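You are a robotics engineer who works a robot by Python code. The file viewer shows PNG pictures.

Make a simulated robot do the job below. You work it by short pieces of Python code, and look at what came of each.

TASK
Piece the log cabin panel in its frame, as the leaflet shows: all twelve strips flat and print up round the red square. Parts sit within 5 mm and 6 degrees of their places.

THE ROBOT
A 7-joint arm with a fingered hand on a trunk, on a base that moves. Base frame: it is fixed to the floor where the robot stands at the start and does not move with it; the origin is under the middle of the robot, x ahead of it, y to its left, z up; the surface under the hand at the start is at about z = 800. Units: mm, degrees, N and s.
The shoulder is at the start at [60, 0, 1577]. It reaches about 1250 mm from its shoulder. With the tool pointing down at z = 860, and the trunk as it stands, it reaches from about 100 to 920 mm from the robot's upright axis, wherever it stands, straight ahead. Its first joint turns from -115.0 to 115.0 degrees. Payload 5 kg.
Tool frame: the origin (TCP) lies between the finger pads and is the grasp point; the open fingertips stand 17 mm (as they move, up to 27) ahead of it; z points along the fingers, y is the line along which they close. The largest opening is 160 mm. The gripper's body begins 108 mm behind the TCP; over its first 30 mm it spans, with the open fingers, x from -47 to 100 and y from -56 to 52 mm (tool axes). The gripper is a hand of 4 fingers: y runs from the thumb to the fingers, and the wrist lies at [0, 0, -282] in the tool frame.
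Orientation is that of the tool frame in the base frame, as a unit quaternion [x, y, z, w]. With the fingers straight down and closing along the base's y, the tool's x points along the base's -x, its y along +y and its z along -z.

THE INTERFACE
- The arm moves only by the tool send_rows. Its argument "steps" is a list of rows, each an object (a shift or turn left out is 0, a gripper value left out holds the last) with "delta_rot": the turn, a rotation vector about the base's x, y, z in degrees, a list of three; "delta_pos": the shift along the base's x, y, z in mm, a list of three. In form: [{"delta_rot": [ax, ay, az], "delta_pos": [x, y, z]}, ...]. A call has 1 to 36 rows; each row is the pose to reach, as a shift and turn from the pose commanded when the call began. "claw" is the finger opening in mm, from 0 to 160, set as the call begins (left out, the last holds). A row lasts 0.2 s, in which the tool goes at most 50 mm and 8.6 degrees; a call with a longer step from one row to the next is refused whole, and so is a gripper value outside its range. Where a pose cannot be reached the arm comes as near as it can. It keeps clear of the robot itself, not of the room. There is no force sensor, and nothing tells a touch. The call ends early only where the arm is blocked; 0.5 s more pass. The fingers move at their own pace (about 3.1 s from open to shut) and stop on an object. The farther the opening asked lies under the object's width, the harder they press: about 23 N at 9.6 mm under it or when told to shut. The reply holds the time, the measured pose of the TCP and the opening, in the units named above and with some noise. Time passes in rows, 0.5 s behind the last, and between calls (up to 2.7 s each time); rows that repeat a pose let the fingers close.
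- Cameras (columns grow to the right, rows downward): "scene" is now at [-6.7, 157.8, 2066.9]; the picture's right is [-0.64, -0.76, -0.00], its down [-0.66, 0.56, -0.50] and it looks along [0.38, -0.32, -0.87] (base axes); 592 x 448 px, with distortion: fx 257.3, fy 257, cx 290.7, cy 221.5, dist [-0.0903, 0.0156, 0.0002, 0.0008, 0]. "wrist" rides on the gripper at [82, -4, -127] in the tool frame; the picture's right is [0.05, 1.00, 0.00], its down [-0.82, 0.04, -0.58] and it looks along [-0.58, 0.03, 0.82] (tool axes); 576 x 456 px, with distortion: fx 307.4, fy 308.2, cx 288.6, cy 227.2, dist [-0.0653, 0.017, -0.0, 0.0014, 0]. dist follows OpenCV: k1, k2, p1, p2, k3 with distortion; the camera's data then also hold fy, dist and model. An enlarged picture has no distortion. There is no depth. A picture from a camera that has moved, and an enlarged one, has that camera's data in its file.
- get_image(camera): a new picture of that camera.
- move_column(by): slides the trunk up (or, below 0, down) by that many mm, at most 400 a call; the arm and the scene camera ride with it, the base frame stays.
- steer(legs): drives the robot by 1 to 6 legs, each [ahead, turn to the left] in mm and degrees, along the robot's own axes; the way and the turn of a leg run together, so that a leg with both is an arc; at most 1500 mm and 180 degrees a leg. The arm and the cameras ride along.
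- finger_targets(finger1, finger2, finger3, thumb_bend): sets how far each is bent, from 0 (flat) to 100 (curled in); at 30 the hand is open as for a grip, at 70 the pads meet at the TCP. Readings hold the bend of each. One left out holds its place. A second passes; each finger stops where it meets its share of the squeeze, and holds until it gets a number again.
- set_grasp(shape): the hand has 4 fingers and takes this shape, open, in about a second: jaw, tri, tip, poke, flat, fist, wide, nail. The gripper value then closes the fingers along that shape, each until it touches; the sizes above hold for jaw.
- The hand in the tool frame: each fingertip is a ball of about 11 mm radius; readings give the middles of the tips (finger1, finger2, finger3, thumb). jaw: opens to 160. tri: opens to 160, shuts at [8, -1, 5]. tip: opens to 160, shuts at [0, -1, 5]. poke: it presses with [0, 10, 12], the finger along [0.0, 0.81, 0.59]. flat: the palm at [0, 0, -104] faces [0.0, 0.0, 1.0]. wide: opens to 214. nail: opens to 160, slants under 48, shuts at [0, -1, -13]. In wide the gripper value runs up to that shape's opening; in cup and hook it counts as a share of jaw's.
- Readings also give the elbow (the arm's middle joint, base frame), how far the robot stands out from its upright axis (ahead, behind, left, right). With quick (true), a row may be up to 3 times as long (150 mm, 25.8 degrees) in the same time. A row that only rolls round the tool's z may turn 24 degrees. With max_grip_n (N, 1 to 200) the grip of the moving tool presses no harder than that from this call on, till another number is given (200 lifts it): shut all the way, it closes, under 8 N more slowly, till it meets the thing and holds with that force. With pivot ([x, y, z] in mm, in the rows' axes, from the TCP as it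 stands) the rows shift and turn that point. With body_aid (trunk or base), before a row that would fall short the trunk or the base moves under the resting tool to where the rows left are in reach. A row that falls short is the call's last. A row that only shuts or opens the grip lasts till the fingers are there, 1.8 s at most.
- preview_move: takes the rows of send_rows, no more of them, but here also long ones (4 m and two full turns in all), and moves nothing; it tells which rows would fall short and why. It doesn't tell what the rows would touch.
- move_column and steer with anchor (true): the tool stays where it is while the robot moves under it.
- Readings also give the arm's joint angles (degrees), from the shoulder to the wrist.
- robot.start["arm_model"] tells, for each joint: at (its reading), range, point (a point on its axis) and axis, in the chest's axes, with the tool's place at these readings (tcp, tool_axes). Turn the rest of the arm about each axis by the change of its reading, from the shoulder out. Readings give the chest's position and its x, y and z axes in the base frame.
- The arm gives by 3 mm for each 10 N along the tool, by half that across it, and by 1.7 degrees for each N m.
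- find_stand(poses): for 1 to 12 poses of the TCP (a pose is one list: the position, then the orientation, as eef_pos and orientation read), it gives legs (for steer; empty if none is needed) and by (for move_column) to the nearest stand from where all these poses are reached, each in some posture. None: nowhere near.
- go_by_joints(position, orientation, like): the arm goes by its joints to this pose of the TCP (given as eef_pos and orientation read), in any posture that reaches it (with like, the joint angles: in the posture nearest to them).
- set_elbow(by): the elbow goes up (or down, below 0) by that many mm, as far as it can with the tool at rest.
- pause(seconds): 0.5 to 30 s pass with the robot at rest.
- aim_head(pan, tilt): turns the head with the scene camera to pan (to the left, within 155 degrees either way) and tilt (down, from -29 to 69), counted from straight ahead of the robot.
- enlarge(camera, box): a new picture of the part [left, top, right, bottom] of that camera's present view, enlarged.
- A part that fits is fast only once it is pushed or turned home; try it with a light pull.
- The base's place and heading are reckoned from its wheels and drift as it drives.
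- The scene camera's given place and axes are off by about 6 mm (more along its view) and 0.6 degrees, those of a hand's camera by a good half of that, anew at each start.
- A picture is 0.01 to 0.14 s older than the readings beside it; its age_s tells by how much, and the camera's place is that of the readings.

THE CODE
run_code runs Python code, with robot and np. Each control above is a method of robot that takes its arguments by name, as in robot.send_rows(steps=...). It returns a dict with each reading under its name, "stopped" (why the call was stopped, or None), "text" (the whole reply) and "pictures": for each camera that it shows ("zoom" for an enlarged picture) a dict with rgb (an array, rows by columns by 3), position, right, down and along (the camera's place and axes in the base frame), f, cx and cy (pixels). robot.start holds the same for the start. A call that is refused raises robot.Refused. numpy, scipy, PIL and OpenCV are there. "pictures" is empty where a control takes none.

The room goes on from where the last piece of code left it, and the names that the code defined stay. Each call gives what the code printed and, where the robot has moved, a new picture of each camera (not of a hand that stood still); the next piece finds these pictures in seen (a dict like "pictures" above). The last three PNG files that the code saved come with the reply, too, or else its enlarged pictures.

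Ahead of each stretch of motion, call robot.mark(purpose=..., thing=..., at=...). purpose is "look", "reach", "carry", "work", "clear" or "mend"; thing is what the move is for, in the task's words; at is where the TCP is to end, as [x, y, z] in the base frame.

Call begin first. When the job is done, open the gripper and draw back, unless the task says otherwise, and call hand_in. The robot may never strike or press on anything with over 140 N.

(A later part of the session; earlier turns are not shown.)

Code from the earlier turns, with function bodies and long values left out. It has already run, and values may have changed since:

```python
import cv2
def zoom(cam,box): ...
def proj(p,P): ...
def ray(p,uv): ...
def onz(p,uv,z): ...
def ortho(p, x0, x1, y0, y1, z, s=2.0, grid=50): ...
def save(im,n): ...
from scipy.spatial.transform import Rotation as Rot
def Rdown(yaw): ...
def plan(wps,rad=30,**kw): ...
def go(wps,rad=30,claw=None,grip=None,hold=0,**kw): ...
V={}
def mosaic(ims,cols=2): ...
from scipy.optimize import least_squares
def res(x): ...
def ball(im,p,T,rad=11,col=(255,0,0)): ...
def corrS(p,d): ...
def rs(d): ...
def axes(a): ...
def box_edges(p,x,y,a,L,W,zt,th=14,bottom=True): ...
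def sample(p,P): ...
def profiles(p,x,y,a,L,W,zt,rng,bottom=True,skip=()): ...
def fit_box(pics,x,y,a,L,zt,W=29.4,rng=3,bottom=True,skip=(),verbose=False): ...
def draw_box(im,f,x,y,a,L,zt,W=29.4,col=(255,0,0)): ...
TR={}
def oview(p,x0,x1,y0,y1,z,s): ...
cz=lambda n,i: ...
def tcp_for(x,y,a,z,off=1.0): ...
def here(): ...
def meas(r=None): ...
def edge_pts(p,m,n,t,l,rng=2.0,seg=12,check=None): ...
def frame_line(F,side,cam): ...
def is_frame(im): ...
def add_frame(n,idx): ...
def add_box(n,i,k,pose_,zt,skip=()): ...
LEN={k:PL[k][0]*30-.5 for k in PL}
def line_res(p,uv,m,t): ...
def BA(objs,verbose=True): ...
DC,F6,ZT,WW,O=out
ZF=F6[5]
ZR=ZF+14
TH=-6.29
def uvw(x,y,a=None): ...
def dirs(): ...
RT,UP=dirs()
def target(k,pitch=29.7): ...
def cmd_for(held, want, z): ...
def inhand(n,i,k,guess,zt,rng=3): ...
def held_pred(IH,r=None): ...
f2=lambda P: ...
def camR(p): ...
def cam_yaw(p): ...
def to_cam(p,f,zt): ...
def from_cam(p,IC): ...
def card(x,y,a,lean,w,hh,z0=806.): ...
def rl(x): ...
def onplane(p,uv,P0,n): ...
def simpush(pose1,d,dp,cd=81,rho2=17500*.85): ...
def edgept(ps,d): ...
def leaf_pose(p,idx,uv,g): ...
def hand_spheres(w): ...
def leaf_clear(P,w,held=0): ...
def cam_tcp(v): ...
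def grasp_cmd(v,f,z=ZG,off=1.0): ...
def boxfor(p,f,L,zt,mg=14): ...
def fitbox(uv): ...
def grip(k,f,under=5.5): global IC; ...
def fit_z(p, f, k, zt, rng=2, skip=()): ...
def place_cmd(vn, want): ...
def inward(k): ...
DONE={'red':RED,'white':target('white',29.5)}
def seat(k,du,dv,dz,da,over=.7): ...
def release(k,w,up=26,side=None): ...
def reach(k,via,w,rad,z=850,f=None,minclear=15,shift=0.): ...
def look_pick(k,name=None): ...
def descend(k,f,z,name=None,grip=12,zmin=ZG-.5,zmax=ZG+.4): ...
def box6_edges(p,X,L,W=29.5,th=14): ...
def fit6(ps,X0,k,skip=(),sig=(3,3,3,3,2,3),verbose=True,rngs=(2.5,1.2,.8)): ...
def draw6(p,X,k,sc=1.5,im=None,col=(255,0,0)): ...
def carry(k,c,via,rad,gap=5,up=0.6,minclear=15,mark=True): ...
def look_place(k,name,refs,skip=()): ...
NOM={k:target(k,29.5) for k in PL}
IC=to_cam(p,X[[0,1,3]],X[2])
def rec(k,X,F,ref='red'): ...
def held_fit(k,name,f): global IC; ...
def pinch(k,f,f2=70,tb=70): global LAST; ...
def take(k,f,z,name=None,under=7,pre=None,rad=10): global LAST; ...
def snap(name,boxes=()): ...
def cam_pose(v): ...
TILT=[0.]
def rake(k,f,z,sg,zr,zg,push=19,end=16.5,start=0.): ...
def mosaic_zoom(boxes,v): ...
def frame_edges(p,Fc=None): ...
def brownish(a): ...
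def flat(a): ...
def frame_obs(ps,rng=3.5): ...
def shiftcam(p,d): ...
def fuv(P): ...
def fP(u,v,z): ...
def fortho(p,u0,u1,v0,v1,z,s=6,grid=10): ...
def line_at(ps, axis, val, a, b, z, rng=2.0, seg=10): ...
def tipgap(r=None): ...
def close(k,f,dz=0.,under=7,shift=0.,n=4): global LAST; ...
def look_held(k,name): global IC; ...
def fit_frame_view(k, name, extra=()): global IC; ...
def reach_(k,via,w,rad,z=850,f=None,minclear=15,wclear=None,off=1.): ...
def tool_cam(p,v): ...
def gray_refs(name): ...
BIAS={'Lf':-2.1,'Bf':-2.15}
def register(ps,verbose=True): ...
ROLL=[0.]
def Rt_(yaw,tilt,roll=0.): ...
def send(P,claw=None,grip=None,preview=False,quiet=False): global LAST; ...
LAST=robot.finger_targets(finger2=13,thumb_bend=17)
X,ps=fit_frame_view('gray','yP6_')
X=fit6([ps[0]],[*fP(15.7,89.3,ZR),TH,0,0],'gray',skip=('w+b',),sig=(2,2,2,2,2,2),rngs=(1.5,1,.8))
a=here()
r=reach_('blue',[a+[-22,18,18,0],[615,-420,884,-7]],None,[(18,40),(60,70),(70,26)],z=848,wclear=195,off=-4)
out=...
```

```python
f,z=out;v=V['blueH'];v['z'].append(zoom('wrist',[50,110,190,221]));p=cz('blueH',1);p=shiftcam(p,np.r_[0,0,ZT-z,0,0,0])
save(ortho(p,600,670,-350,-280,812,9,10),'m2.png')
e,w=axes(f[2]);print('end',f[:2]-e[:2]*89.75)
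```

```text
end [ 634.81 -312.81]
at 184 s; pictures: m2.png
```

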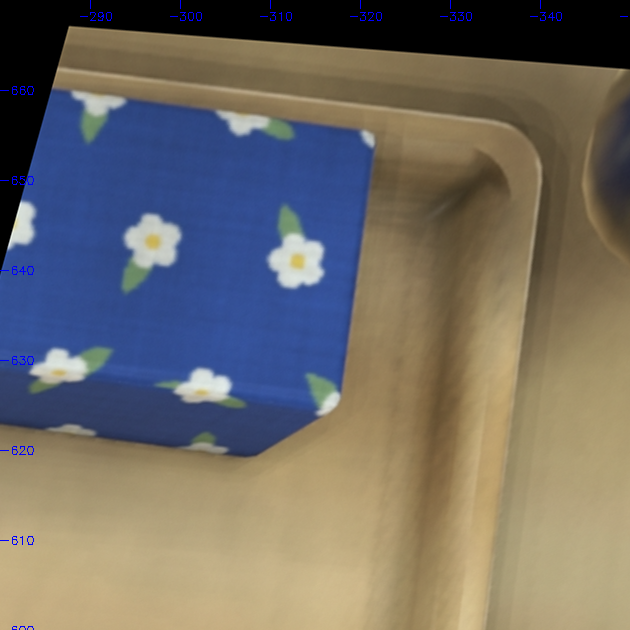

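```python
c=grasp_cmd(V['blueH'],f,off=.8);c[2]=823.4
r=go([c+[0,0,12,0],c],rad=10,acc=5,v0=2,v1=1,grip=18);print(r['bend'])
X=pinch('blue',f,38,33)
```

```text
rows 5 t 185.7 cmd [ 648.  -224.9  823.4   -7.5] meas-cmd [ 0.3  1.1 -0.8] rot [ 0.27 -0.05 -0.05] w 220.3 tips [0.0, 111.6, -4.8] [-0.6, -105.1, -3.0] stopped None
[0.0, 12.0, 0.0, 15.0]
187.0 [0.0, 18.0, 0.0, 32.0] [[29.6, 128.4, -17.5], [0.4, 105.5, -1.2], [-29.6, 127.8, -17.0], [-0.2, -92.4, 1.8]] gap 175.9
fit6 [ 647.57 -217.17  823.4    -7.65    0.86   -0.04] sd [0.1  0.39 0.14 0.2  0.35 0.47] med 0.65
in tool [-0.37  5.94  0.11] yaw -0.09
at 187 s; pictures: scene, wrist, m1.png
```

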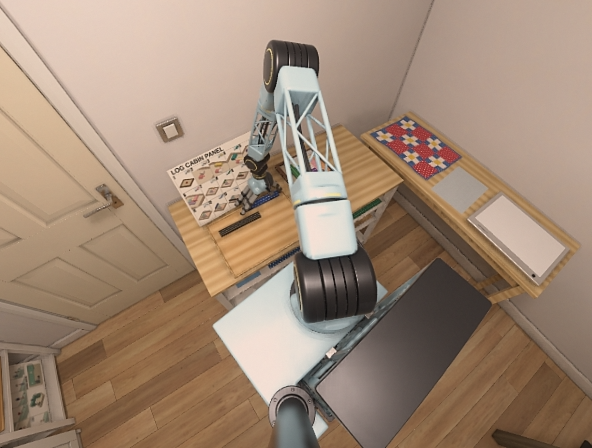

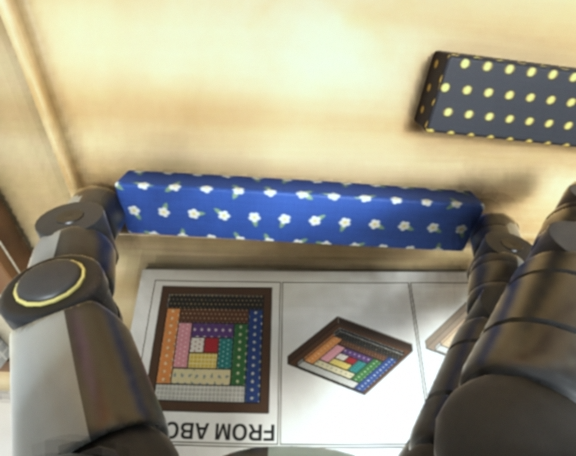

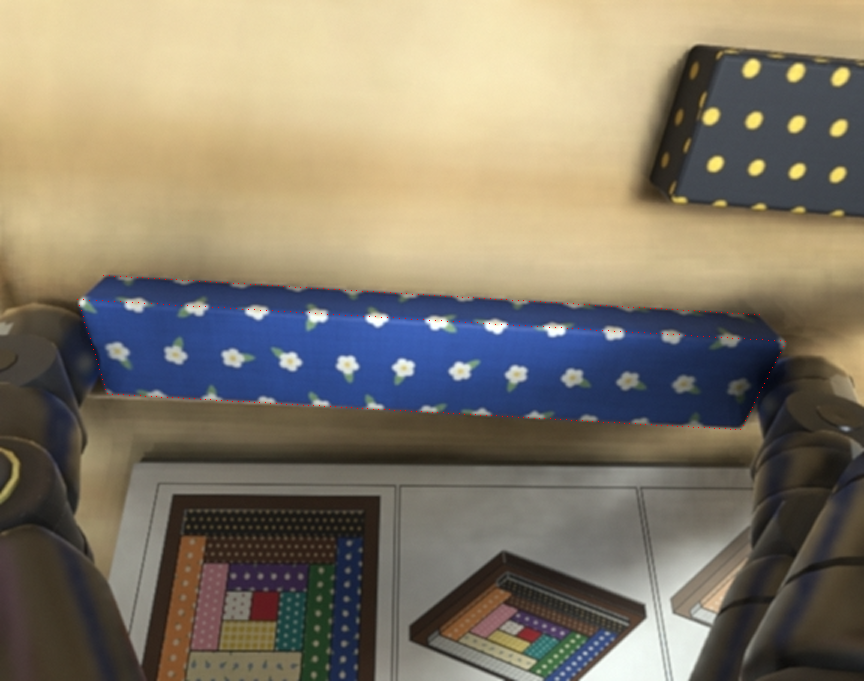

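```python
want=np.r_[fP(-90.4,13.9,0)[:2],TH-90];c=place_cmd('blueG',want);c[2]=ZR+.3;a=here()
r=carry('blue',c,[a+[-5,0,58,0],[560,-300,886,-28],[565,-412,886,-90]],[(30,45),(55,70),(70,45),(45,24)],gap=4,up=9,minclear=5)
if r:
    print(r['fingertips'],tipgap());SKIP=();X,ps=fit_frame_view('blue','uP1')
```

```text
[ 664.15 -422.65  835.65  -96.2 ] 19 (np.float64(5.1), array([ 648., -225.,  823.,   -8.])) every row is in reach
rows 19 t 191.2 cmd [ 664.6 -418.7  844.6  -96.2] meas-cmd [ 0.7  0.4 -0.7] rot [-0.2  -0.16  0.28] w 203.4 tips [0.0, 111.5, -4.1] [0.1, -86.9, 3.6] stopped None
[0.0, 14.0, 0.0, 33.0]
[[29.6, 128.4, -17.5], [0.0, 111.5, -4.1], [-29.6, 127.8, -17.0], [0.1, -86.9, 3.6]] 176.4
cam shift [ 0.61 -3.47  0.4   0.39  0.02  0.34] sd [0.46 0.24 0.26] {'Bo': (4, 0.0), 'Li': (31, -0.04), 'To': (21, -0.01), 'Bf': (13, -1.65), 'Rf': (1, -0.12), 'Ro': (2, 0.01)}
fit6 [ 671.17 -421.23  844.87  -95.63    1.57    1.92] sd [0.33 0.1  0.15 0.19 0.28 0.38] med 0.5
centre uv [-92.95  14.77] bottom over floor 9.5 dyaw 0.66 pitch,roll [1.57 1.92]
bottom corners u,v,h
[[ -79.62  105.03   11.5 ]
 [-109.1   104.7    12.49]
 [ -77.73  -74.39    6.58]
 [-107.21  -74.73    7.56]]
at 191 s; pictures: scene, wrist, m1.png
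```

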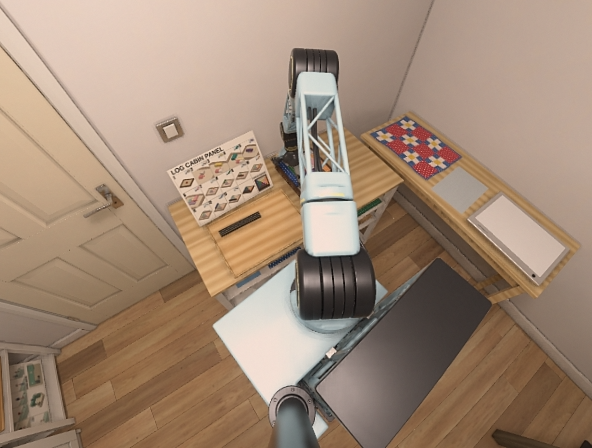

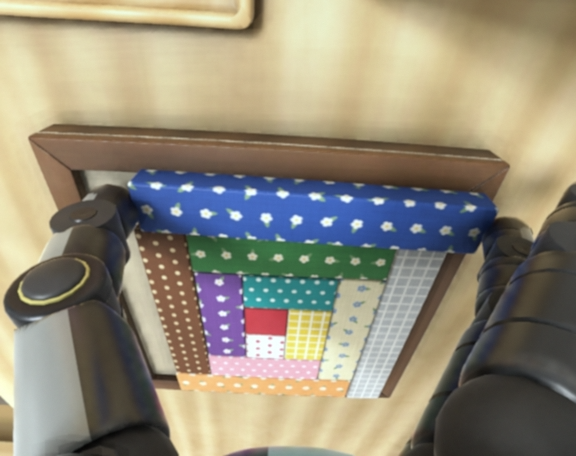

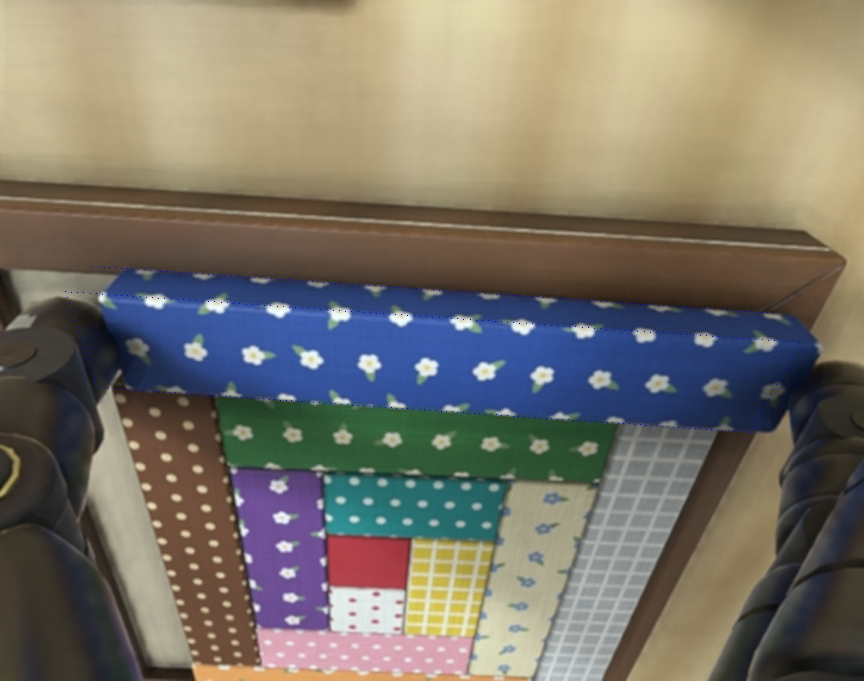

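```python
def hull_mask(p,X,k,mg=2.5):
    R=(Rot.from_euler('z',X[3],degrees=True)*Rot.from_euler('xy',X[4:6],degrees=True))
    B=X[:3]+R.apply([[i*(14.75+mg),j*(LEN[k]/2+mg+3),zz] for j in (1,-1) for i in (1,-1) for zz in (mg,-14-mg)])
    return cv2.convexHull(proj(p,B).astype(np.float32))
def register(ps,verbose=True,mask=None,red=True):
    ob=frame_obs(ps,rng=3.5)
    if mask is not None:
        o2=[]
        for p,nm,uv in ob:
            H=hull_mask(p,*mask);kp=[u for u in uv if cv2.pointPolygonTest(H,(float(u[0]),float(u[1])),False)<0]
            if len(kp)>=2: o2.append((p,nm,np.array(kp)))
        ob=o2
    ob=[o for o in ob if not (o[1] in DROP)]
    def E(p,nm):
        m,n,t,l=frame_edges(p)[nm];return m+n*BIAS.get(nm,0),n,t
    def rs(d): return np.r_[np.concatenate([line_res(shiftcam(p,d),uv,E(p,nm)[0],E(p,nm)[2])/(.4 if nm[1]=='f' else .25)/np.sqrt(max(1,len(uv)/4)) for p,nm,uv in ob]),d/[2,2,1.5,.08,.08,.2]]
    s_=least_squares(rs,np.zeros(6),loss='cauchy');d=s_.x
    if verbose:
        o={}
        for p,nm,uv in ob:
            m,n,t=E(p,nm);o.setdefault(nm,[]).extend((onz(shiftcam(p,d),uv,m[2])-m)@n)
        print('cam shift',d,'sd',np.sqrt(np.diag(np.linalg.inv(s_.jac.T@s_.jac)))[:3],{k:(len(x),round(float(np.median(x)),2)) for k,x in o.items()})
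    return d
DROP=()
def fit_frame_view(k,name,extra=(),along=0.):
    global IC,IR
    v=snap(name);hp,hz=from_cam(v['full'],IC);hp[:2]+=axes(hp[2])[0][:2]*along
    v['z']=[zoom('wrist',boxfor(v['full'],hp,LEN[k],hz,12))]+[zoom('wrist',b) for b in ([0,0,300,238],[276,0,576,238],[120,150,460,420])+tuple(extra)]
    ps=[cz(name,i) for i in range(len(v['z']))]
    X=fit6([ps[0]],[*hp[:2],hz,hp[2],0,0],k,skip=SKIP,sig=(2,2,1.5,2,2,4),rngs=(2.5,1.5,1.,.8),verbose=False)
    d=register(ps[1:],mask=(X,k));IC=to_cam(ps[0],X[[0,1,3]],X[2]);ps=[shiftcam(p,d) for p in ps];v['reg']=ps
    hp,hz=from_cam(ps[0],IC);X=fit6([ps[0]],[*hp[:2],hz,hp[2],X[4],X[5]],k,skip=SKIP,sig=(2,2,1.5,2,2,3),rngs=(1.,.8));IC=to_cam(ps[0],X[[0,1,3]],X[2])
    R=(Rot.from_euler('z',X[3],degrees=True)*Rot.from_euler('xy',X[4:6],degrees=True))
    print('centre uv',fuv(X[:3])[0],'bottom over floor',round(X[2]-ZR,1),'dyaw',round(X[3]-NOM[k][2],2),'pitch,roll',X[4:6])
    B=X[:3]+R.apply([[i*14.75,j*LEN[k]/2,-14] for j in (1,-1) for i in (1,-1)]);print('bottom corners u,v,h');print(np.c_[fuv(B),B[:,2]-ZF])
    save(draw6(ps[0],X,k,col=(255,0,0)),'m1.png');return X,ps
IC=to_cam(cz('blueG',0),[647.57,-217.17,-7.65],823.4)
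X,ps=fit_frame_view('blue','uP1',extra=([50,140,160,227],[215,270,335,365]),along=5.5)
print('red l,r',line_at(ps[5:],'u',-14.75,-13,13,ZR,2,6),line_at(ps[5:],'u',14.75,-13,13,ZR,2,6),'red b,t',line_at(ps[5:],'v',-14.75,-13,13,ZR,2,6),line_at(ps[5:],'v',14.75,-13,13,ZR,2,6))
print('brown near',line_at(ps[3:4],'v',-75,-50,70,ZR,2,12).round(1),'gray far',line_at(ps[3:4],'v',104,-50,90,ZR,2,12).round(1))
save(fortho(ps[4],-128,-88,-128,-68,ZF+5,10,5),'m2.png')
```

```text
cam shift [-0.09 -1.45  0.16  0.02 -0.31 -0.06] sd [0.93 0.28 0.29] {'Bo': (4, 0.01), 'Li': (4, 0.02), 'To': (20, -0.03), 'Bf': (13, -0.42), 'Ro': (2, 0.17)}
fit6 [ 678.07 -421.2   844.68  -96.36    1.4     0.9 ] sd [0.31 0.1  0.19 0.16 0.26 0.46] med 0.4
centre uv [-93.73  21.63] bottom over floor 9.3 dyaw -0.07 pitch,roll [1.4 0.9]
bottom corners u,v,h
[[ -79.07  111.68   11.31]
 [-108.56  111.71   11.78]
 [ -79.34  -67.77    6.91]
 [-108.84  -67.73    7.38]]
red l,r [-14.51 -14.51 -14.51 -14.46] [15.54 15.74 15.64 15.74] red b,t [-15.96 -15.91 -15.86 -15.86] [14.74 14.79 14.74 14.74]
brown near [-75.4 -75.4 -75.3 -75.2 -75.1 -75.3 -75.  -74.9 -75.  -75. ] gray far [104.1 104.2 104.3 104.3 104.4 104.5 104.6 104.6 104.7 104.8 104.8]
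at 191 s; pictures: m1.png, m2.png
```

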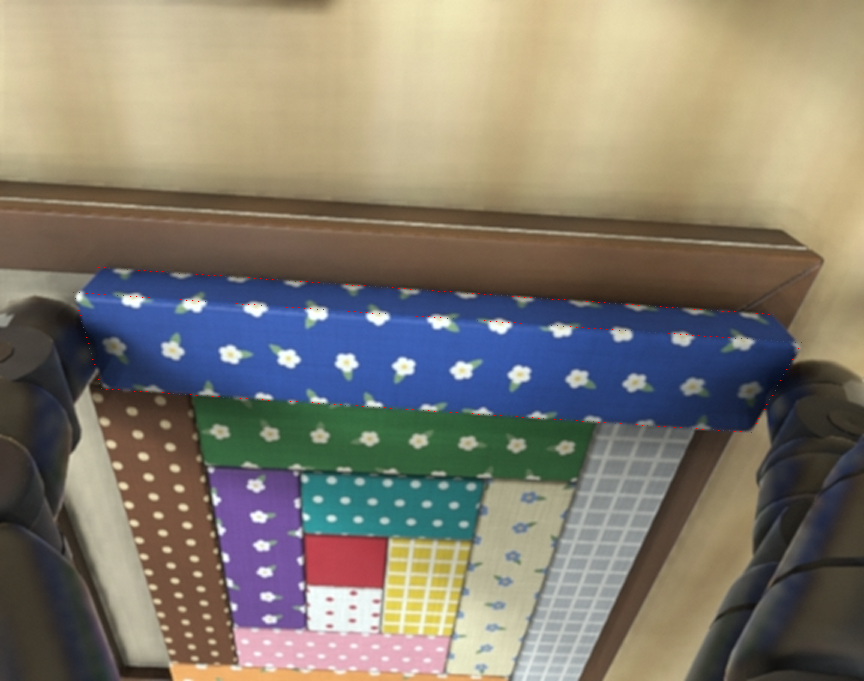

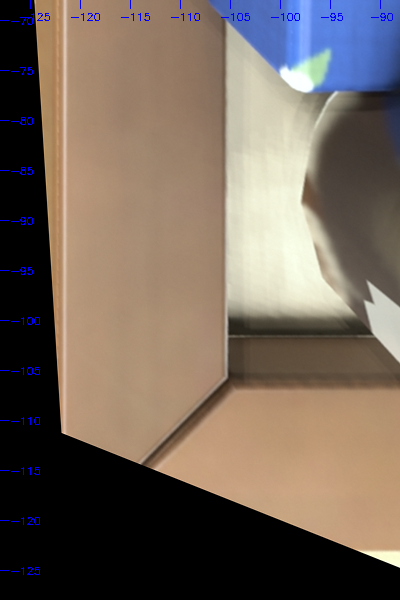

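```python
TILT[0]=1.7;ROLL[0]=-3.;a=here()
b=a-UP*8.2+RT*4.9+[0,0,-1.8,0]
r=go([a-UP*8.2+RT*1.8+[0,0,-1.2,0],b],rad=2,acc=2.5,v0=2,v1=.7)
def blue_refs():
    print('red l,r',line_at(ps[5:],'u',-14.75,-13,13,ZR,2,6),line_at(ps[5:],'u',14.75,-13,13,ZR,2,6),'red t',line_at(ps[5:],'v',14.75,-13,13,ZR,2,6))
    print('green r',line_at(ps[3:4],'u',-44.5,-40,70,ZR,2,14).round(1),'brown near',line_at(ps[3:4],'v',-75,-50,70,ZR,2,20).round(1))
X,ps=fit_frame_view('blue','uP2',extra=([50,140,160,227],[215,270,335,365]));blue_refs();print(r['fingertips'])
```

```text
rows 4 t 192.3 cmd [ 655.9 -422.6  842.8  -96.2] meas-cmd [ 1.1  1.5 -0.9] rot [-0.01  0.09 -0.01] w 203.3 tips [0.0, 111.5, -4.1] [0.1, -86.9, 3.6] stopped None
cam shift [-1.81 -1.64 -1.32 -0.03 -0.39 -0.11] sd [0.63 0.22 0.19] {'Bo': (6, 0.03), 'Li': (4, 0.01), 'To': (19, -0.03), 'Bf': (14, -0.16), 'Rf': (2, -0.25), 'Ro': (4, 0.04)}
fit6 [ 669.07 -424.38  841.79  -96.34    0.82   -3.42] sd [0.35 0.12 0.16 0.17 0.27 0.39] med 0.4
centre uv [-89.59  13.03] bottom over floor 6.4 dyaw -0.05 pitch,roll [ 0.82 -3.42]
bottom corners u,v,h
[[ -74.03  102.96    8.63]
 [-103.48  102.98    6.87]
 [ -74.03  -76.52    6.07]
 [-103.48  -76.5     4.31]]
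red l,r [-14.08 -13.98 -14.03 -13.98] [16.11 16.21 16.21 16.26] red t [14.34 14.34 14.33 14.33]
green r [-44.8 -44.6 -44.7 -44.7 -44.5 -43.1 -43.1] brown near [-75.8 -75.7 -75.7 -75.7 -75.7 -75.7]
[[29.6, 128.4, -17.5], [0.0, 111.5, -4.1], [-29.6, 127.8, -17.0], [0.1, -86.9, 3.6]]
at 192 s; pictures: scene, wrist, m1.png
```

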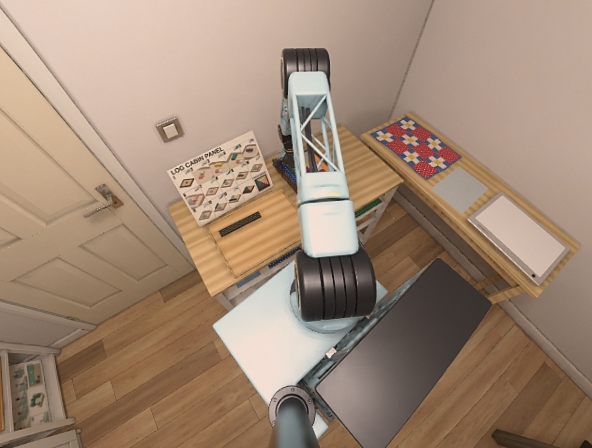

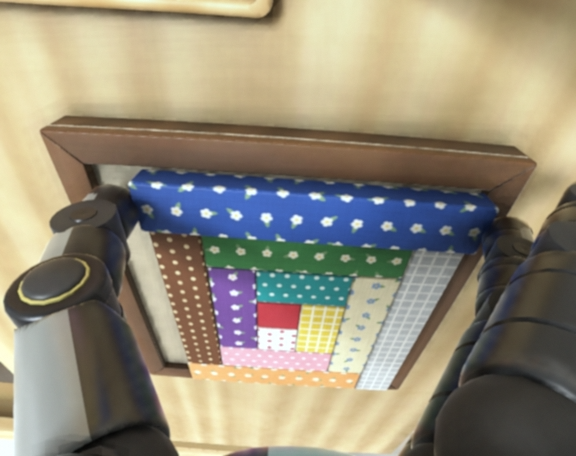

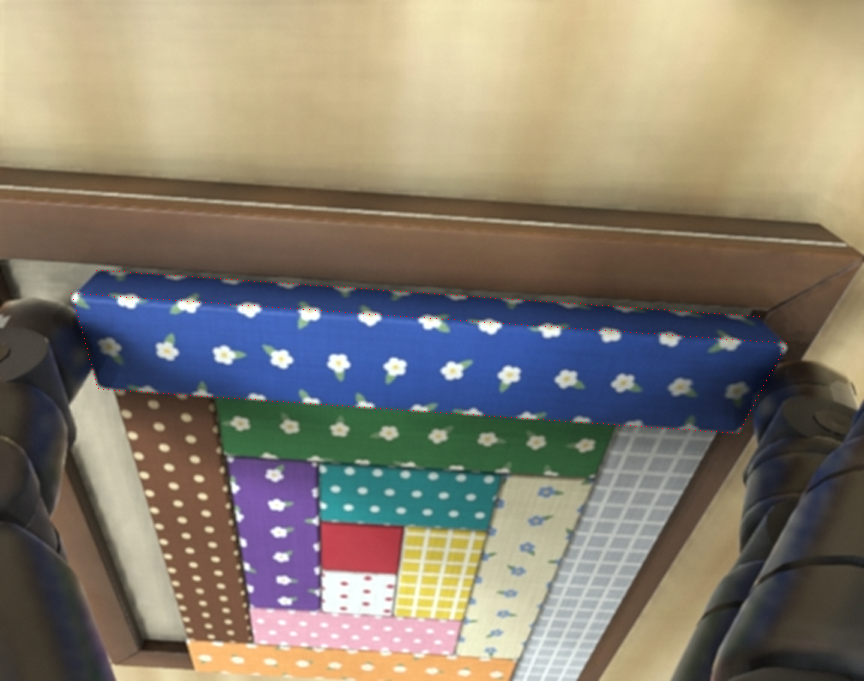

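```python
TILT[0]=2.2;ROLL[0]=-.5;a=here()
r=go([a+[0,0,-5.4,0]-RT*.3,a+[0,0,-5.6,0]-RT*.3+UP*3.2],rad=1.,acc=1.6,v0=1.2,v1=.7)
X,ps=fit_frame_view('blue','uP3',extra=([50,140,160,227],[215,270,335,365]));blue_refs();print(r['fingertips'])
```

```text
rows 4 t 193.6 cmd [ 659.1 -422.7  837.2  -96.2] meas-cmd [ 0.5  0.2 -0.5] rot [-0.11 -0.11  0.03] w 203.3 tips [0.0, 111.5, -4.1] [0.1, -86.9, 3.6] stopped None
cam shift [-0.15 -0.07 -1.66 -0.13 -0.01 -0.11] sd [0.4  0.24 0.23] {'Bo': (4, 0.03), 'Li': (4, -0.02), 'To': (19, 0.01), 'Bf': (14, -0.01), 'Rf': (3, -1.59)}
fit6 [ 669.47 -426.23  834.25  -95.97    0.96   -3.54] sd [0.32 0.1  0.15 0.16 0.27 0.48] med 0.44
centre uv [-87.79  13.64] bottom over floor -1.1 dyaw 0.32 pitch,roll [ 0.96 -3.54]
bottom corners u,v,h
[[ -72.81  103.7     1.34]
 [-102.25  103.53   -0.47]
 [ -71.61  -75.78   -1.66]
 [-101.05  -75.94   -3.48]]
red l,r [-14.   -14.05 -14.05 -14.  ] [16.19 16.29 16.34 16.34] red t [14.94 14.94 14.89 14.89]
green r [-44.4 -44.3 -43.1 -44.3 -44.4 -42.9 -43.1] brown near [-75.5 -75.6 -75.6 -75.6 -75.6 -75.8]
[[29.6, 128.4, -17.5], [0.0, 111.5, -4.1], [-29.6, 127.8, -17.0], [0.1, -86.9, 3.6]]
at 194 s; pictures: scene, wrist, m1.png
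```

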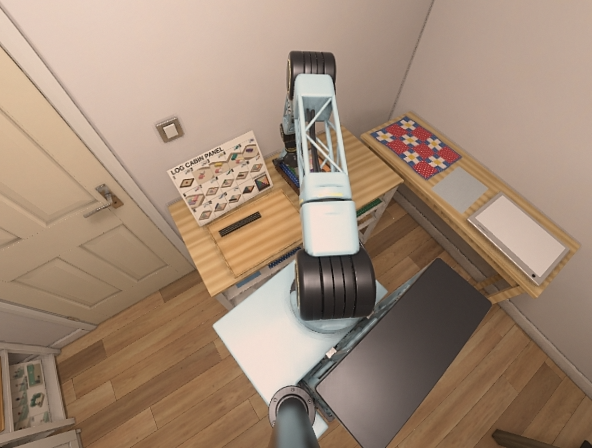

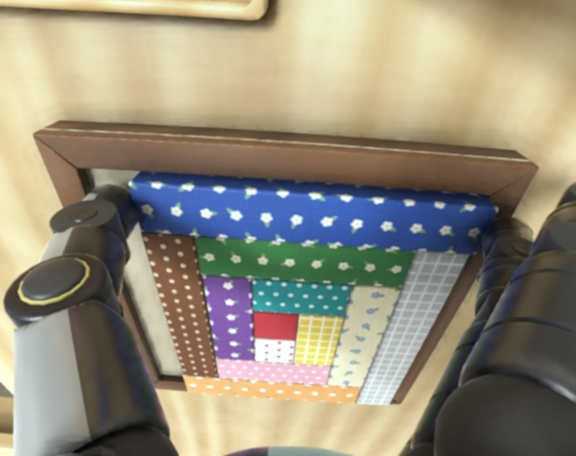

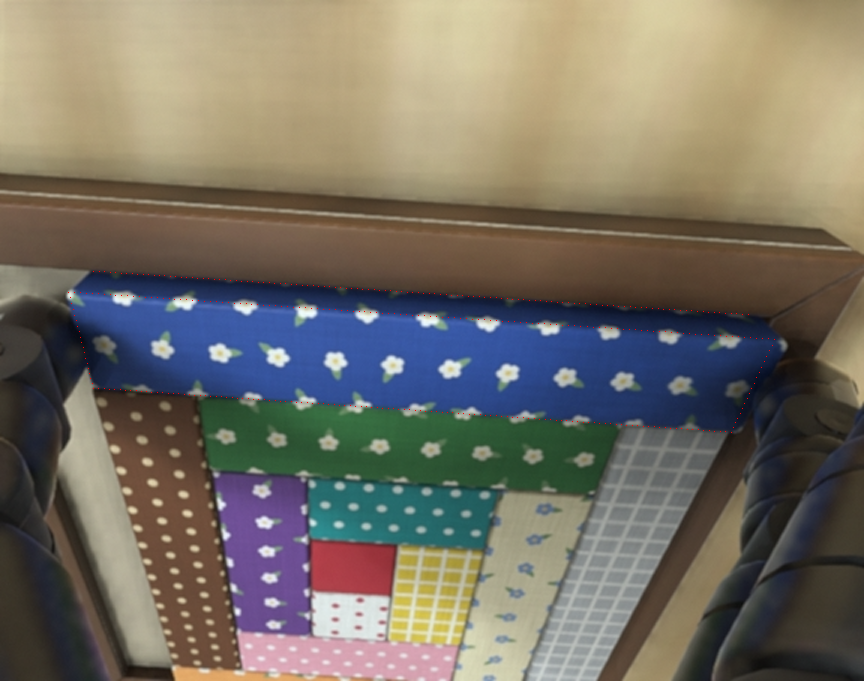

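```python
SKIP=('w+b',)
X=fit6([ps[0]],[*fP(-89.5,15.5,ZR+.8),TH-90,0,0],'blue',skip=SKIP,sig=(2,2,2,2,2,3),rngs=(2,1.2,.8));IC=to_cam(ps[0],X[[0,1,3]],X[2])
R=(Rot.from_euler('z',X[3],degrees=True)*Rot.from_euler('xy',X[4:6],degrees=True));B=X[:3]+R.apply([[i*14.75,j*LEN['blue']/2,-14] for j in (1,-1) for i in (1,-1)]);print(np.c_[fuv(B),B[:,2]-ZF])
d=np.r_[ps[0]['position']-cz('uP3',0)['position'],0,0,0]
zz=[shiftcam(p,d) for p in mosaic_zoom([[100,160,210,247],[420,175,530,262]],V['uP3'])]
save(mosaic([fortho(zz[0],-112,-62,-100,-50,ZR,10,5),fortho(zz[1],-112,-62,80,130,ZR,10,5)]),'m2.png');save(draw6(ps[0],X,'blue'),'m1.png')
```

```text
fit6 [ 671.23 -424.53  837.04  -96.1     0.74   -1.4 ] sd [0.62 0.19 0.25 0.45 0.59 0.42] med 0.54
[[ -74.91  105.17    3.21]
 [-104.4   105.07    2.49]
 [ -74.27  -74.32    0.9 ]
 [-103.76  -74.41    0.18]]
at 194 s; pictures: m2.png, m1.png
```

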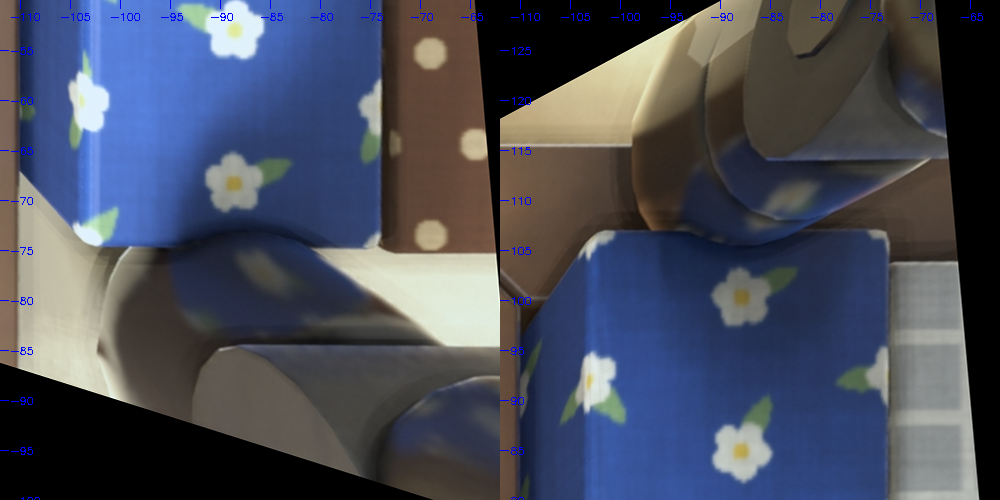

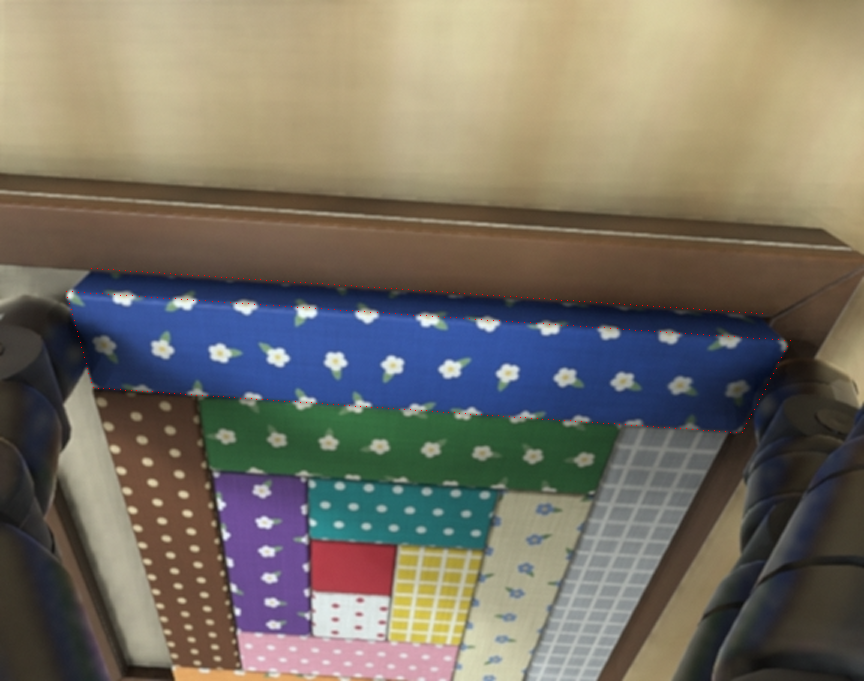

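```python
DONE['blue']=NOM['blue'];a=here()
robot.mark(purpose='clear',thing='blue strip',at=[float(a[0]-5),float(a[1]),float(a[2]+30)])
LAST=robot.finger_targets(finger2=2);print(LAST['bend'],LAST['fingertips'],tipgap())
if LAST['fingertips'][1][1]>118:
    r=send(np.array([a-UP*2.5,a-UP*4.5+[0,0,2,0],a-UP*5+[0,0,10,0],a-UP*5+[0,0,22,0],a-UP*5+[0,0,30,0]]))
v=snap('after_blue',[[0,60,576,456]])
```

```text
[0.0, 2.0, 0.0, 33.0] [[29.6, 128.4, -17.5], [-0.3, 125.2, -14.2], [-29.6, 127.8, -17.0], [0.1, -86.9, 3.6]] 190.10000000000002
rows 5 t 196.3 cmd [ 654.1 -422.2  867.2  -96.2] meas-cmd [-1.7 -0.6 -1.3] rot [-0.04 -0.36  0.03] w 203.3 tips [0.7, 123.3, -12.4] [0.1, -86.9, 3.6] stopped None
at 196 s; pictures: scene, wrist, 493_zoom.png
```

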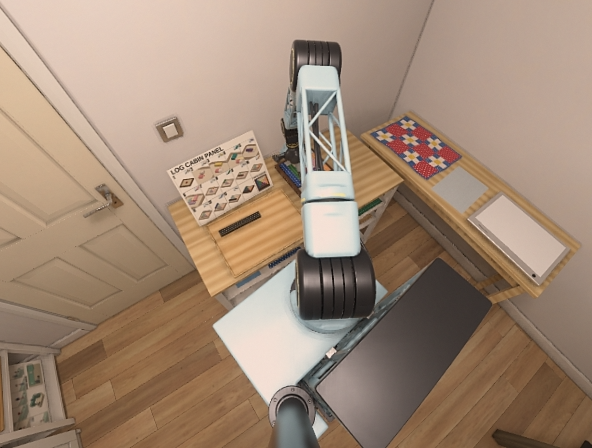

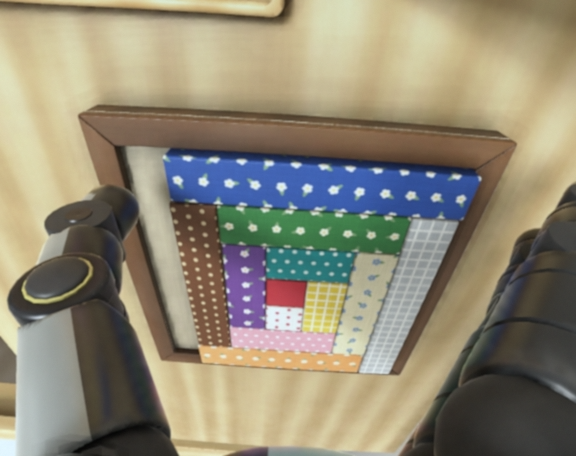

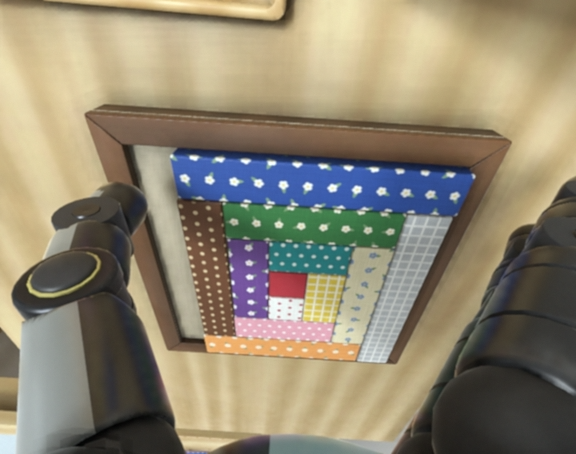

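```python
v=V['after_blue'];zs=mosaic_zoom([[70,90,290,264],[130,230,330,388],[330,110,540,276],[300,240,480,382]],v)
d=register(zs);zs=[shiftcam(p,d) for p in zs]
print('blue end',line_at(zs[:1],'v',-74.3,-102,-76,ZR,2,6).round(1),'brown',line_at(zs[:2],'v',-75.3,-70,72,ZR,2,14).round(1),'orange end',line_at(zs[1:2],'v',-75.5,77,102,ZR,2,6).round(1))
def hand_spheres(w):
    S=[]
    def cap(a,b,r_):
        for t in np.linspace(0,1,7): S.append([*(np.array(a)*(1-t)+np.array(b)*t),r_])
    for sg,xs in ((1,(30,0,-30)),(-1,(0,))):
        for x in xs:
            k=sg*(55+w*.24);cap((x,sg*45,-108),(x,k,-57),17);cap((x,k,-57),(x,sg*(w/2+12),12),14)
    for x in (-25,25):
        for y in (-35,35): cap((x,y,-112),(x,y,-160),27)
    cap((82,-4,-127),(60,-4,-150),24);cap((0,0,-170),(0,0,-300),62)
    return np.array(S)
TR['black']=fit_box([V['brownH']['full'],V['blueH']['full'],V['greenH']['full']],610.5,-50.5,-8.8,LEN['black'],ZT,rng=5);print(TR['black'])
e,w=axes(TR['black'][2]);gp_=TR['black'][:2]+e[:2]*27
a=here();tgt=np.r_[gp_,862,TR['black'][2]-90];TILT[0]=-3.;ROLL[0]=0.
Pn=plan([a+[-30,0,18,0],[565,-380,886,-97],tgt+[-10,-10,24,0],tgt],rad=[(20,40),(50,90),(70,22)],acc=11,v0=4,v1=1.5)
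print(len(Pn),leaf_clear(Pn,160),leaf_clear(Pn[:12],160),send(Pn,preview=True),tgt)
```

```text
cam shift [-1.8  -2.37 -0.71  0.01 -0.52 -0.07] sd [0.66 0.23 0.19] {'Bf': (24, -0.17), 'Bo': (18, 0.06), 'Li': (3, 0.03), 'Rf': (1, -0.84), 'Ro': (4, 0.03), 'To': (32, -0.01)}
blue end [-74.4 -74.4 -74.4 -74.3] brown [-75.9 -75.9 -75.8 -75.9 -75.8 -75.8 -75.7 -75.7 -75.6 -75.6 -75.6] orange end [-76.4 -76.5 -76.4 -76.4]
[610.3  -56.34  -9.17]
15 (np.float64(10.9), array([615., -30., 862., -99.])) (np.float64(27.9), array([604., -57., 882., -99.])) every row is in reach [614.6  -29.68 862.   -99.17]
at 196 s; pictures: scene, wrist, 496_zoom.png, 497_zoom.png, 498_zoom.png
```

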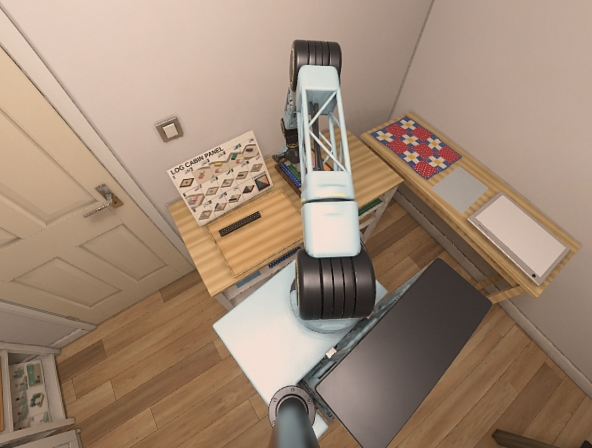

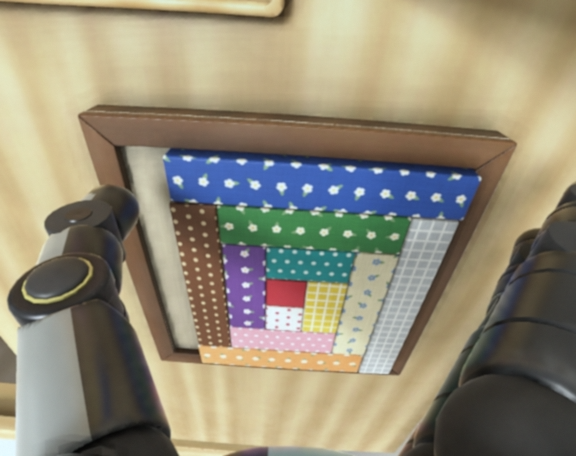

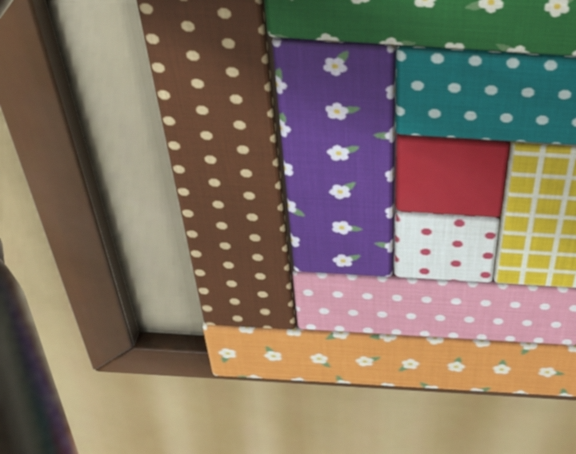

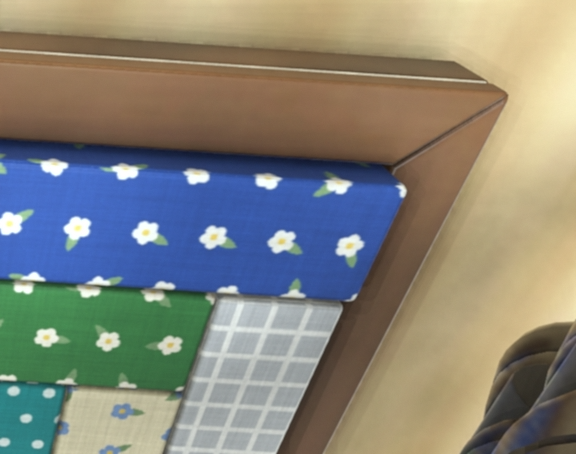

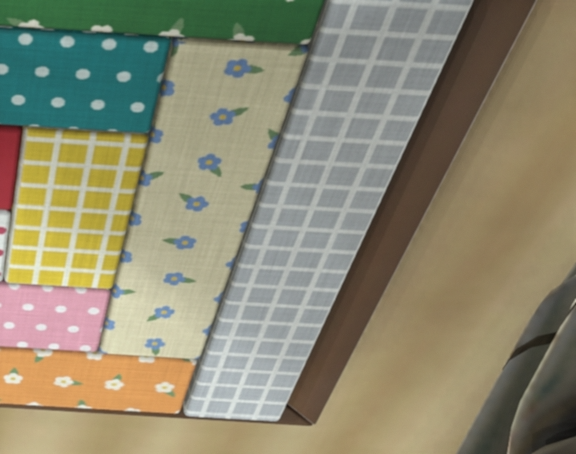

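```python
robot.mark(purpose='reach',thing='black strip',at=[float(tgt[0]),float(tgt[1]),832.])
LAST=robot.set_grasp(shape='jaw');print(LAST['bend'],LAST['fingertips'])
if max(t[1] for t in LAST['fingertips'])<100:
    r=send(Pn,claw=40);print(r['bend'],r['fingertips'])
    v=snap('blackH',[[150,0,430,222],[170,170,410,360]]);ps=[cz('blackH',0),cz('blackH',1)]
    f=fit_box(ps,*TR['black'],LEN['black'],ZT,rng=7,verbose=True);print(f)
    X=fit6(ps,[*f[:2],ZT,f[2],0,0],'black',sig=(3,3,2,2,.2,.2));save(mosaic([draw6(p,X,'black',1.) for p in ps]),'m1.png');print(cam_pose(v)-here())
```

```text
[27.0, 29.0, 29.0, 23.0] [[30.3, 93.7, 6.6], [-0.8, 92.9, 5.6], [-29.5, 92.2, 5.6], [0.1, -93.0, 4.3]]
rows 15 t 200.9 cmd [614.6 -29.7 862.  -99.2] meas-cmd [0.4 1.2 1.9] rot [-0.26 -0.23 -0.17] w 40.9 tips [-0.1, 30.5, 5.9] [0.4, -33.1, 4.0] stopped None
[60.0, 60.0, 60.0, 60.0] [[29.8, 31.5, 5.5], [-0.1, 30.5, 5.9], [-30.0, 30.7, 5.9], [0.4, -33.1, 4.0]]
  edge offsets {'e+': 0.2, 'e+b': 1.2, 'w+': 0.1, 'w-': 0.1, 'e-': 0.0}
[609.35 -57.2   -9.11]
fit6 [609.53 -55.82 823.21  -9.09  -0.09   0.03] sd [0.03 0.08 0.2  0.03 0.11 0.2 ] med 0.38
[ 0.96  1.61  1.17 -0.11]
at 201 s; pictures: scene, wrist, m1.png
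```

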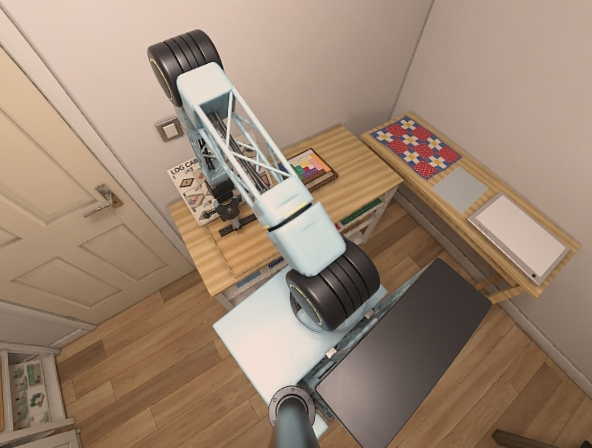

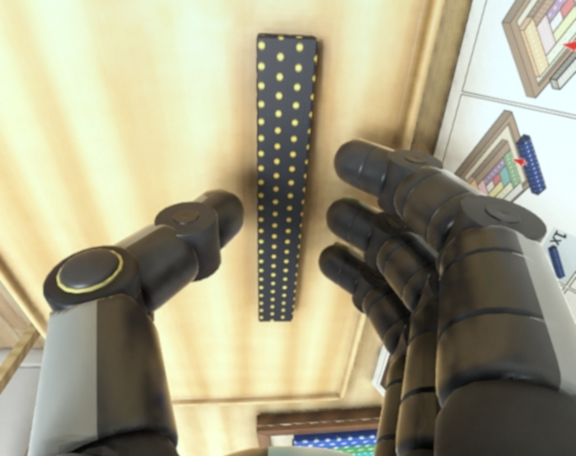

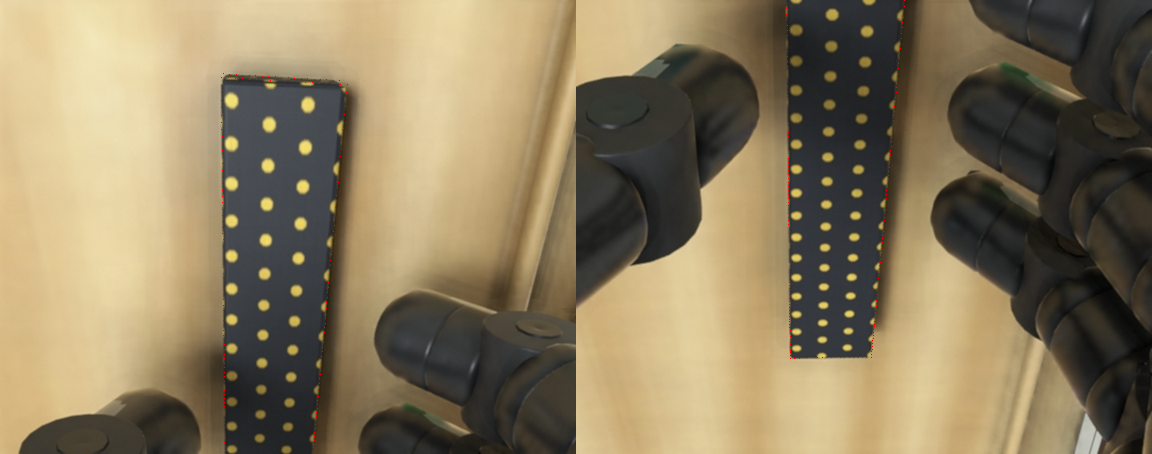

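```python
v=V['blackH'];e,w=axes(X[3]);ya=X[3]-90;ey=axes(ya)[0]
t=np.r_[X[:2]+e[:2]*27.5+ey[:2]*(1.1-5*np.sin(np.radians(3))),0,ya];m=cam_pose(v);c=here()+t-m
c[2]=np.mean([830.3,here()[2]+(X[2]+7.9-m[2])]);print(c)
r=go([c+[0,0,12,0],c],rad=10,acc=5,v0=2,v1=1,grip=14)
r=send([here()],claw=20);print(r['bend'],r['fingertips'])
def look_black(name,X0,boxes=([170,0,410,190],[190,170,390,360])):
    v=snap(name,boxes);ps=[cz(name,i) for i in range(len(boxes))]
    if X0 is None: X0=from_cam6(ps[0],IB)
    X=fit6(ps[:2],X0,'black',skip=('e+b','w+b','w-b'),sig=(3,3,2,2,1,3));save(mosaic([draw6(p,X,'black',1.) for p in ps[:2]]),'m1.png')
    m=cam_pose(v);print('in tool (untilted)',Rdown(m[3]).inv().apply(X[:3]-m[:3]),'yaw',round(X[3]-m[3]-90,2));return X,ps
def R6(X): return Rot.from_euler('z',X[3],degrees=True)*Rot.from_euler('xy',X[4:6],degrees=True)
def to_cam6(p,X):
    Rc=Rot.from_matrix(camR(p));return Rc.inv().apply(X[:3]-p['position']),Rc.inv()*R6(X)
def from_cam6(p,I):
    Rc=Rot.from_matrix(camR(p));a=(Rc*I[1]).as_euler('xyz',degrees=True);return np.r_[p['position']+Rc.apply(I[0]),a[2],a[0],a[1]]
X,ps=look_black('blackG',np.r_[X[:2],ZT,X[3],0,0]);IB=to_cam6(ps[0],X)
```

```text
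[613.74 -30.41 830.12 -98.98]
rows 5 t 202.3 cmd [613.7 -30.4 830.1 -99. ] meas-cmd [-0.5  0.5  0.2] rot [-0.26 -0.23 -0.36] w 40.9 tips [-0.1, 30.5, 5.9] [0.4, -33.1, 4.0] stopped None
rows 1 t 203.6 cmd [613.7 -30.4 830.1 -99. ] meas-cmd [-0.4  0.4  0.6] rot [-0.26 -0.23 -0.36] w 24.1 tips [0.0, 21.7, 6.1] [-0.1, -24.2, 3.7] stopped None
[64.0, 64.0, 64.0, 64.0] [[30.6, 22.5, 5.7], [0.0, 21.7, 6.1], [-29.8, 22.7, 5.7], [-0.1, -24.2, 3.7]]
fit6 [609.53 -56.27 821.89  -8.64   0.65   1.75] sd [0.05 0.25 0.23 0.03 0.13 0.58] med 0.36
in tool (untilted) [-25.69   0.26   8.58] yaw 0.52
at 204 s; pictures: scene, wrist, m1.png
```

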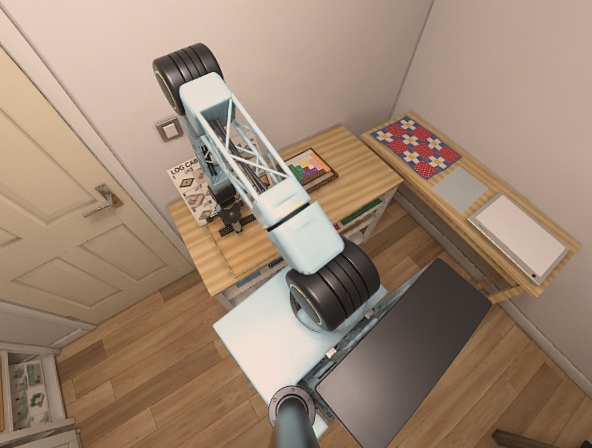

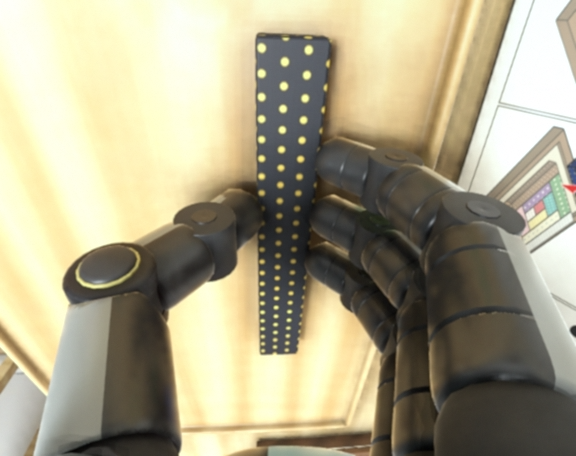

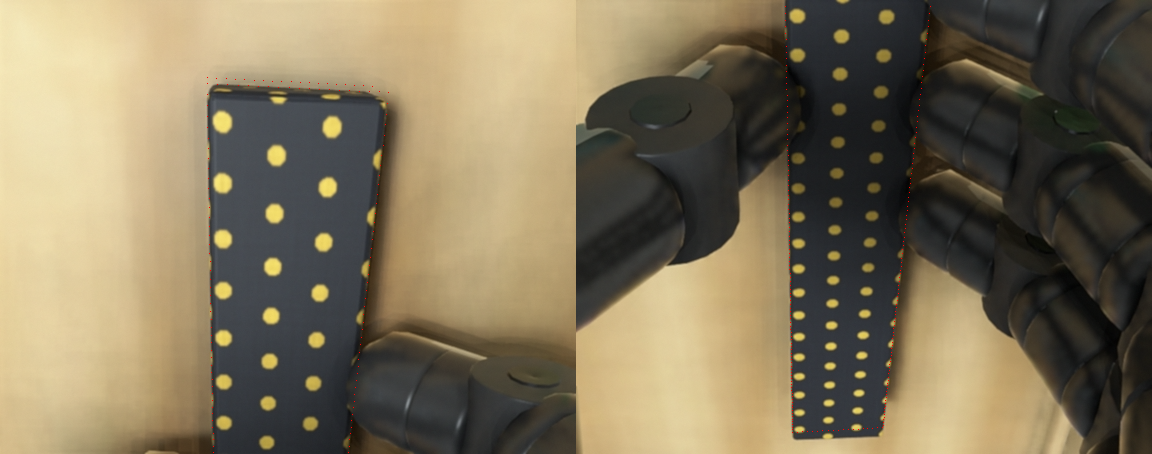

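```python
def dots(p):
    im=p['rgb'].astype(np.float32);g=im[:,:,0]-im[:,:,2];dark=cv2.medianBlur(im.max(2).astype(np.uint8),31)<125
    m=((g>45)&(im[:,:,0]>110)).astype(np.uint8);n,lab,st,cen=cv2.connectedComponentsWithStats(m)
    return np.array([cen[i] for i in range(1,n) if 6<st[i,4]<900 and dark[int(cen[i][1]),int(cen[i][0])] and st[i,0]>0 and st[i,1]>0 and st[i,0]+st[i,2]<im.shape[1] and st[i,1]+st[i,3]<im.shape[0]])
def local(p,uv,X):
    R=R6(X);n=R.apply([0,0,1]);d=ray(p,uv);P=p['position']+d*(((X[:3]-p['position'])@n)/(d@n))[:,None];return R.inv().apply(P-X[:3])[:,:2]
pH=[cz('blackH',0),cz('blackH',1)]
XH=fit6(pH,[609.53,-55.82,823.2,-9.09,0,0],'black',sig=(3,3,2,2,.05,.05),rngs=(.8,.6))
Lc=np.vstack([local(p,dots(p),XH) for p in pH]);Lc=Lc[(np.abs(Lc[:,0])<13)&(np.abs(Lc[:,1])<103)]
for lo,hi in ((-13,-6),(-6,3),(3,13)):
    s_=Lc[(Lc[:,0]>lo)&(Lc[:,0]<hi)];s_=s_[np.argsort(s_[:,1])];print(s_[:,0].mean().round(2),s_[:,0].std().round(2),s_[:,1].round(1))
save(mosaic([draw6(p,XH,'black',1.) for p in pH]),'m1.png')
```

```text
fit6 [609.51 -55.85 823.28  -9.09  -0.01   0.  ] sd [0.03 0.08 0.13 0.02 0.05 0.05] med 0.34
-12.45 0.03 [-99.4 -90.3 -81.2 -72.1 -63.1 -54.  -44.9 -35.9 -26.8 -17.7  -8.7   0.4   0.5   9.5   9.6  18.5  18.7  27.7  27.8  36.8  45.9  54.9  64.   73.1  82.1  91.2
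 100.3]
-3.33 0.03 [-94.7 -85.7 -76.7 -67.6 -58.5 -49.5 -40.4 -31.3 -22.2 -13.2  -4.1   4.9   5.1  14.1  14.2  23.2  23.3  32.2  32.4  41.4  50.5  59.5  68.5  77.6  86.7  95.7]
5.76 0.03 [-99.3 -90.3 -81.1 -72.  -63.  -54.  -44.8 -35.9 -26.7 -17.7  -8.6   0.5   0.6   9.6   9.8  18.6  18.7  27.7  27.8  36.9  45.9  55.   64.   73.1  82.1  91.2
 100.3]
at 204 s; pictures: m1.png
```

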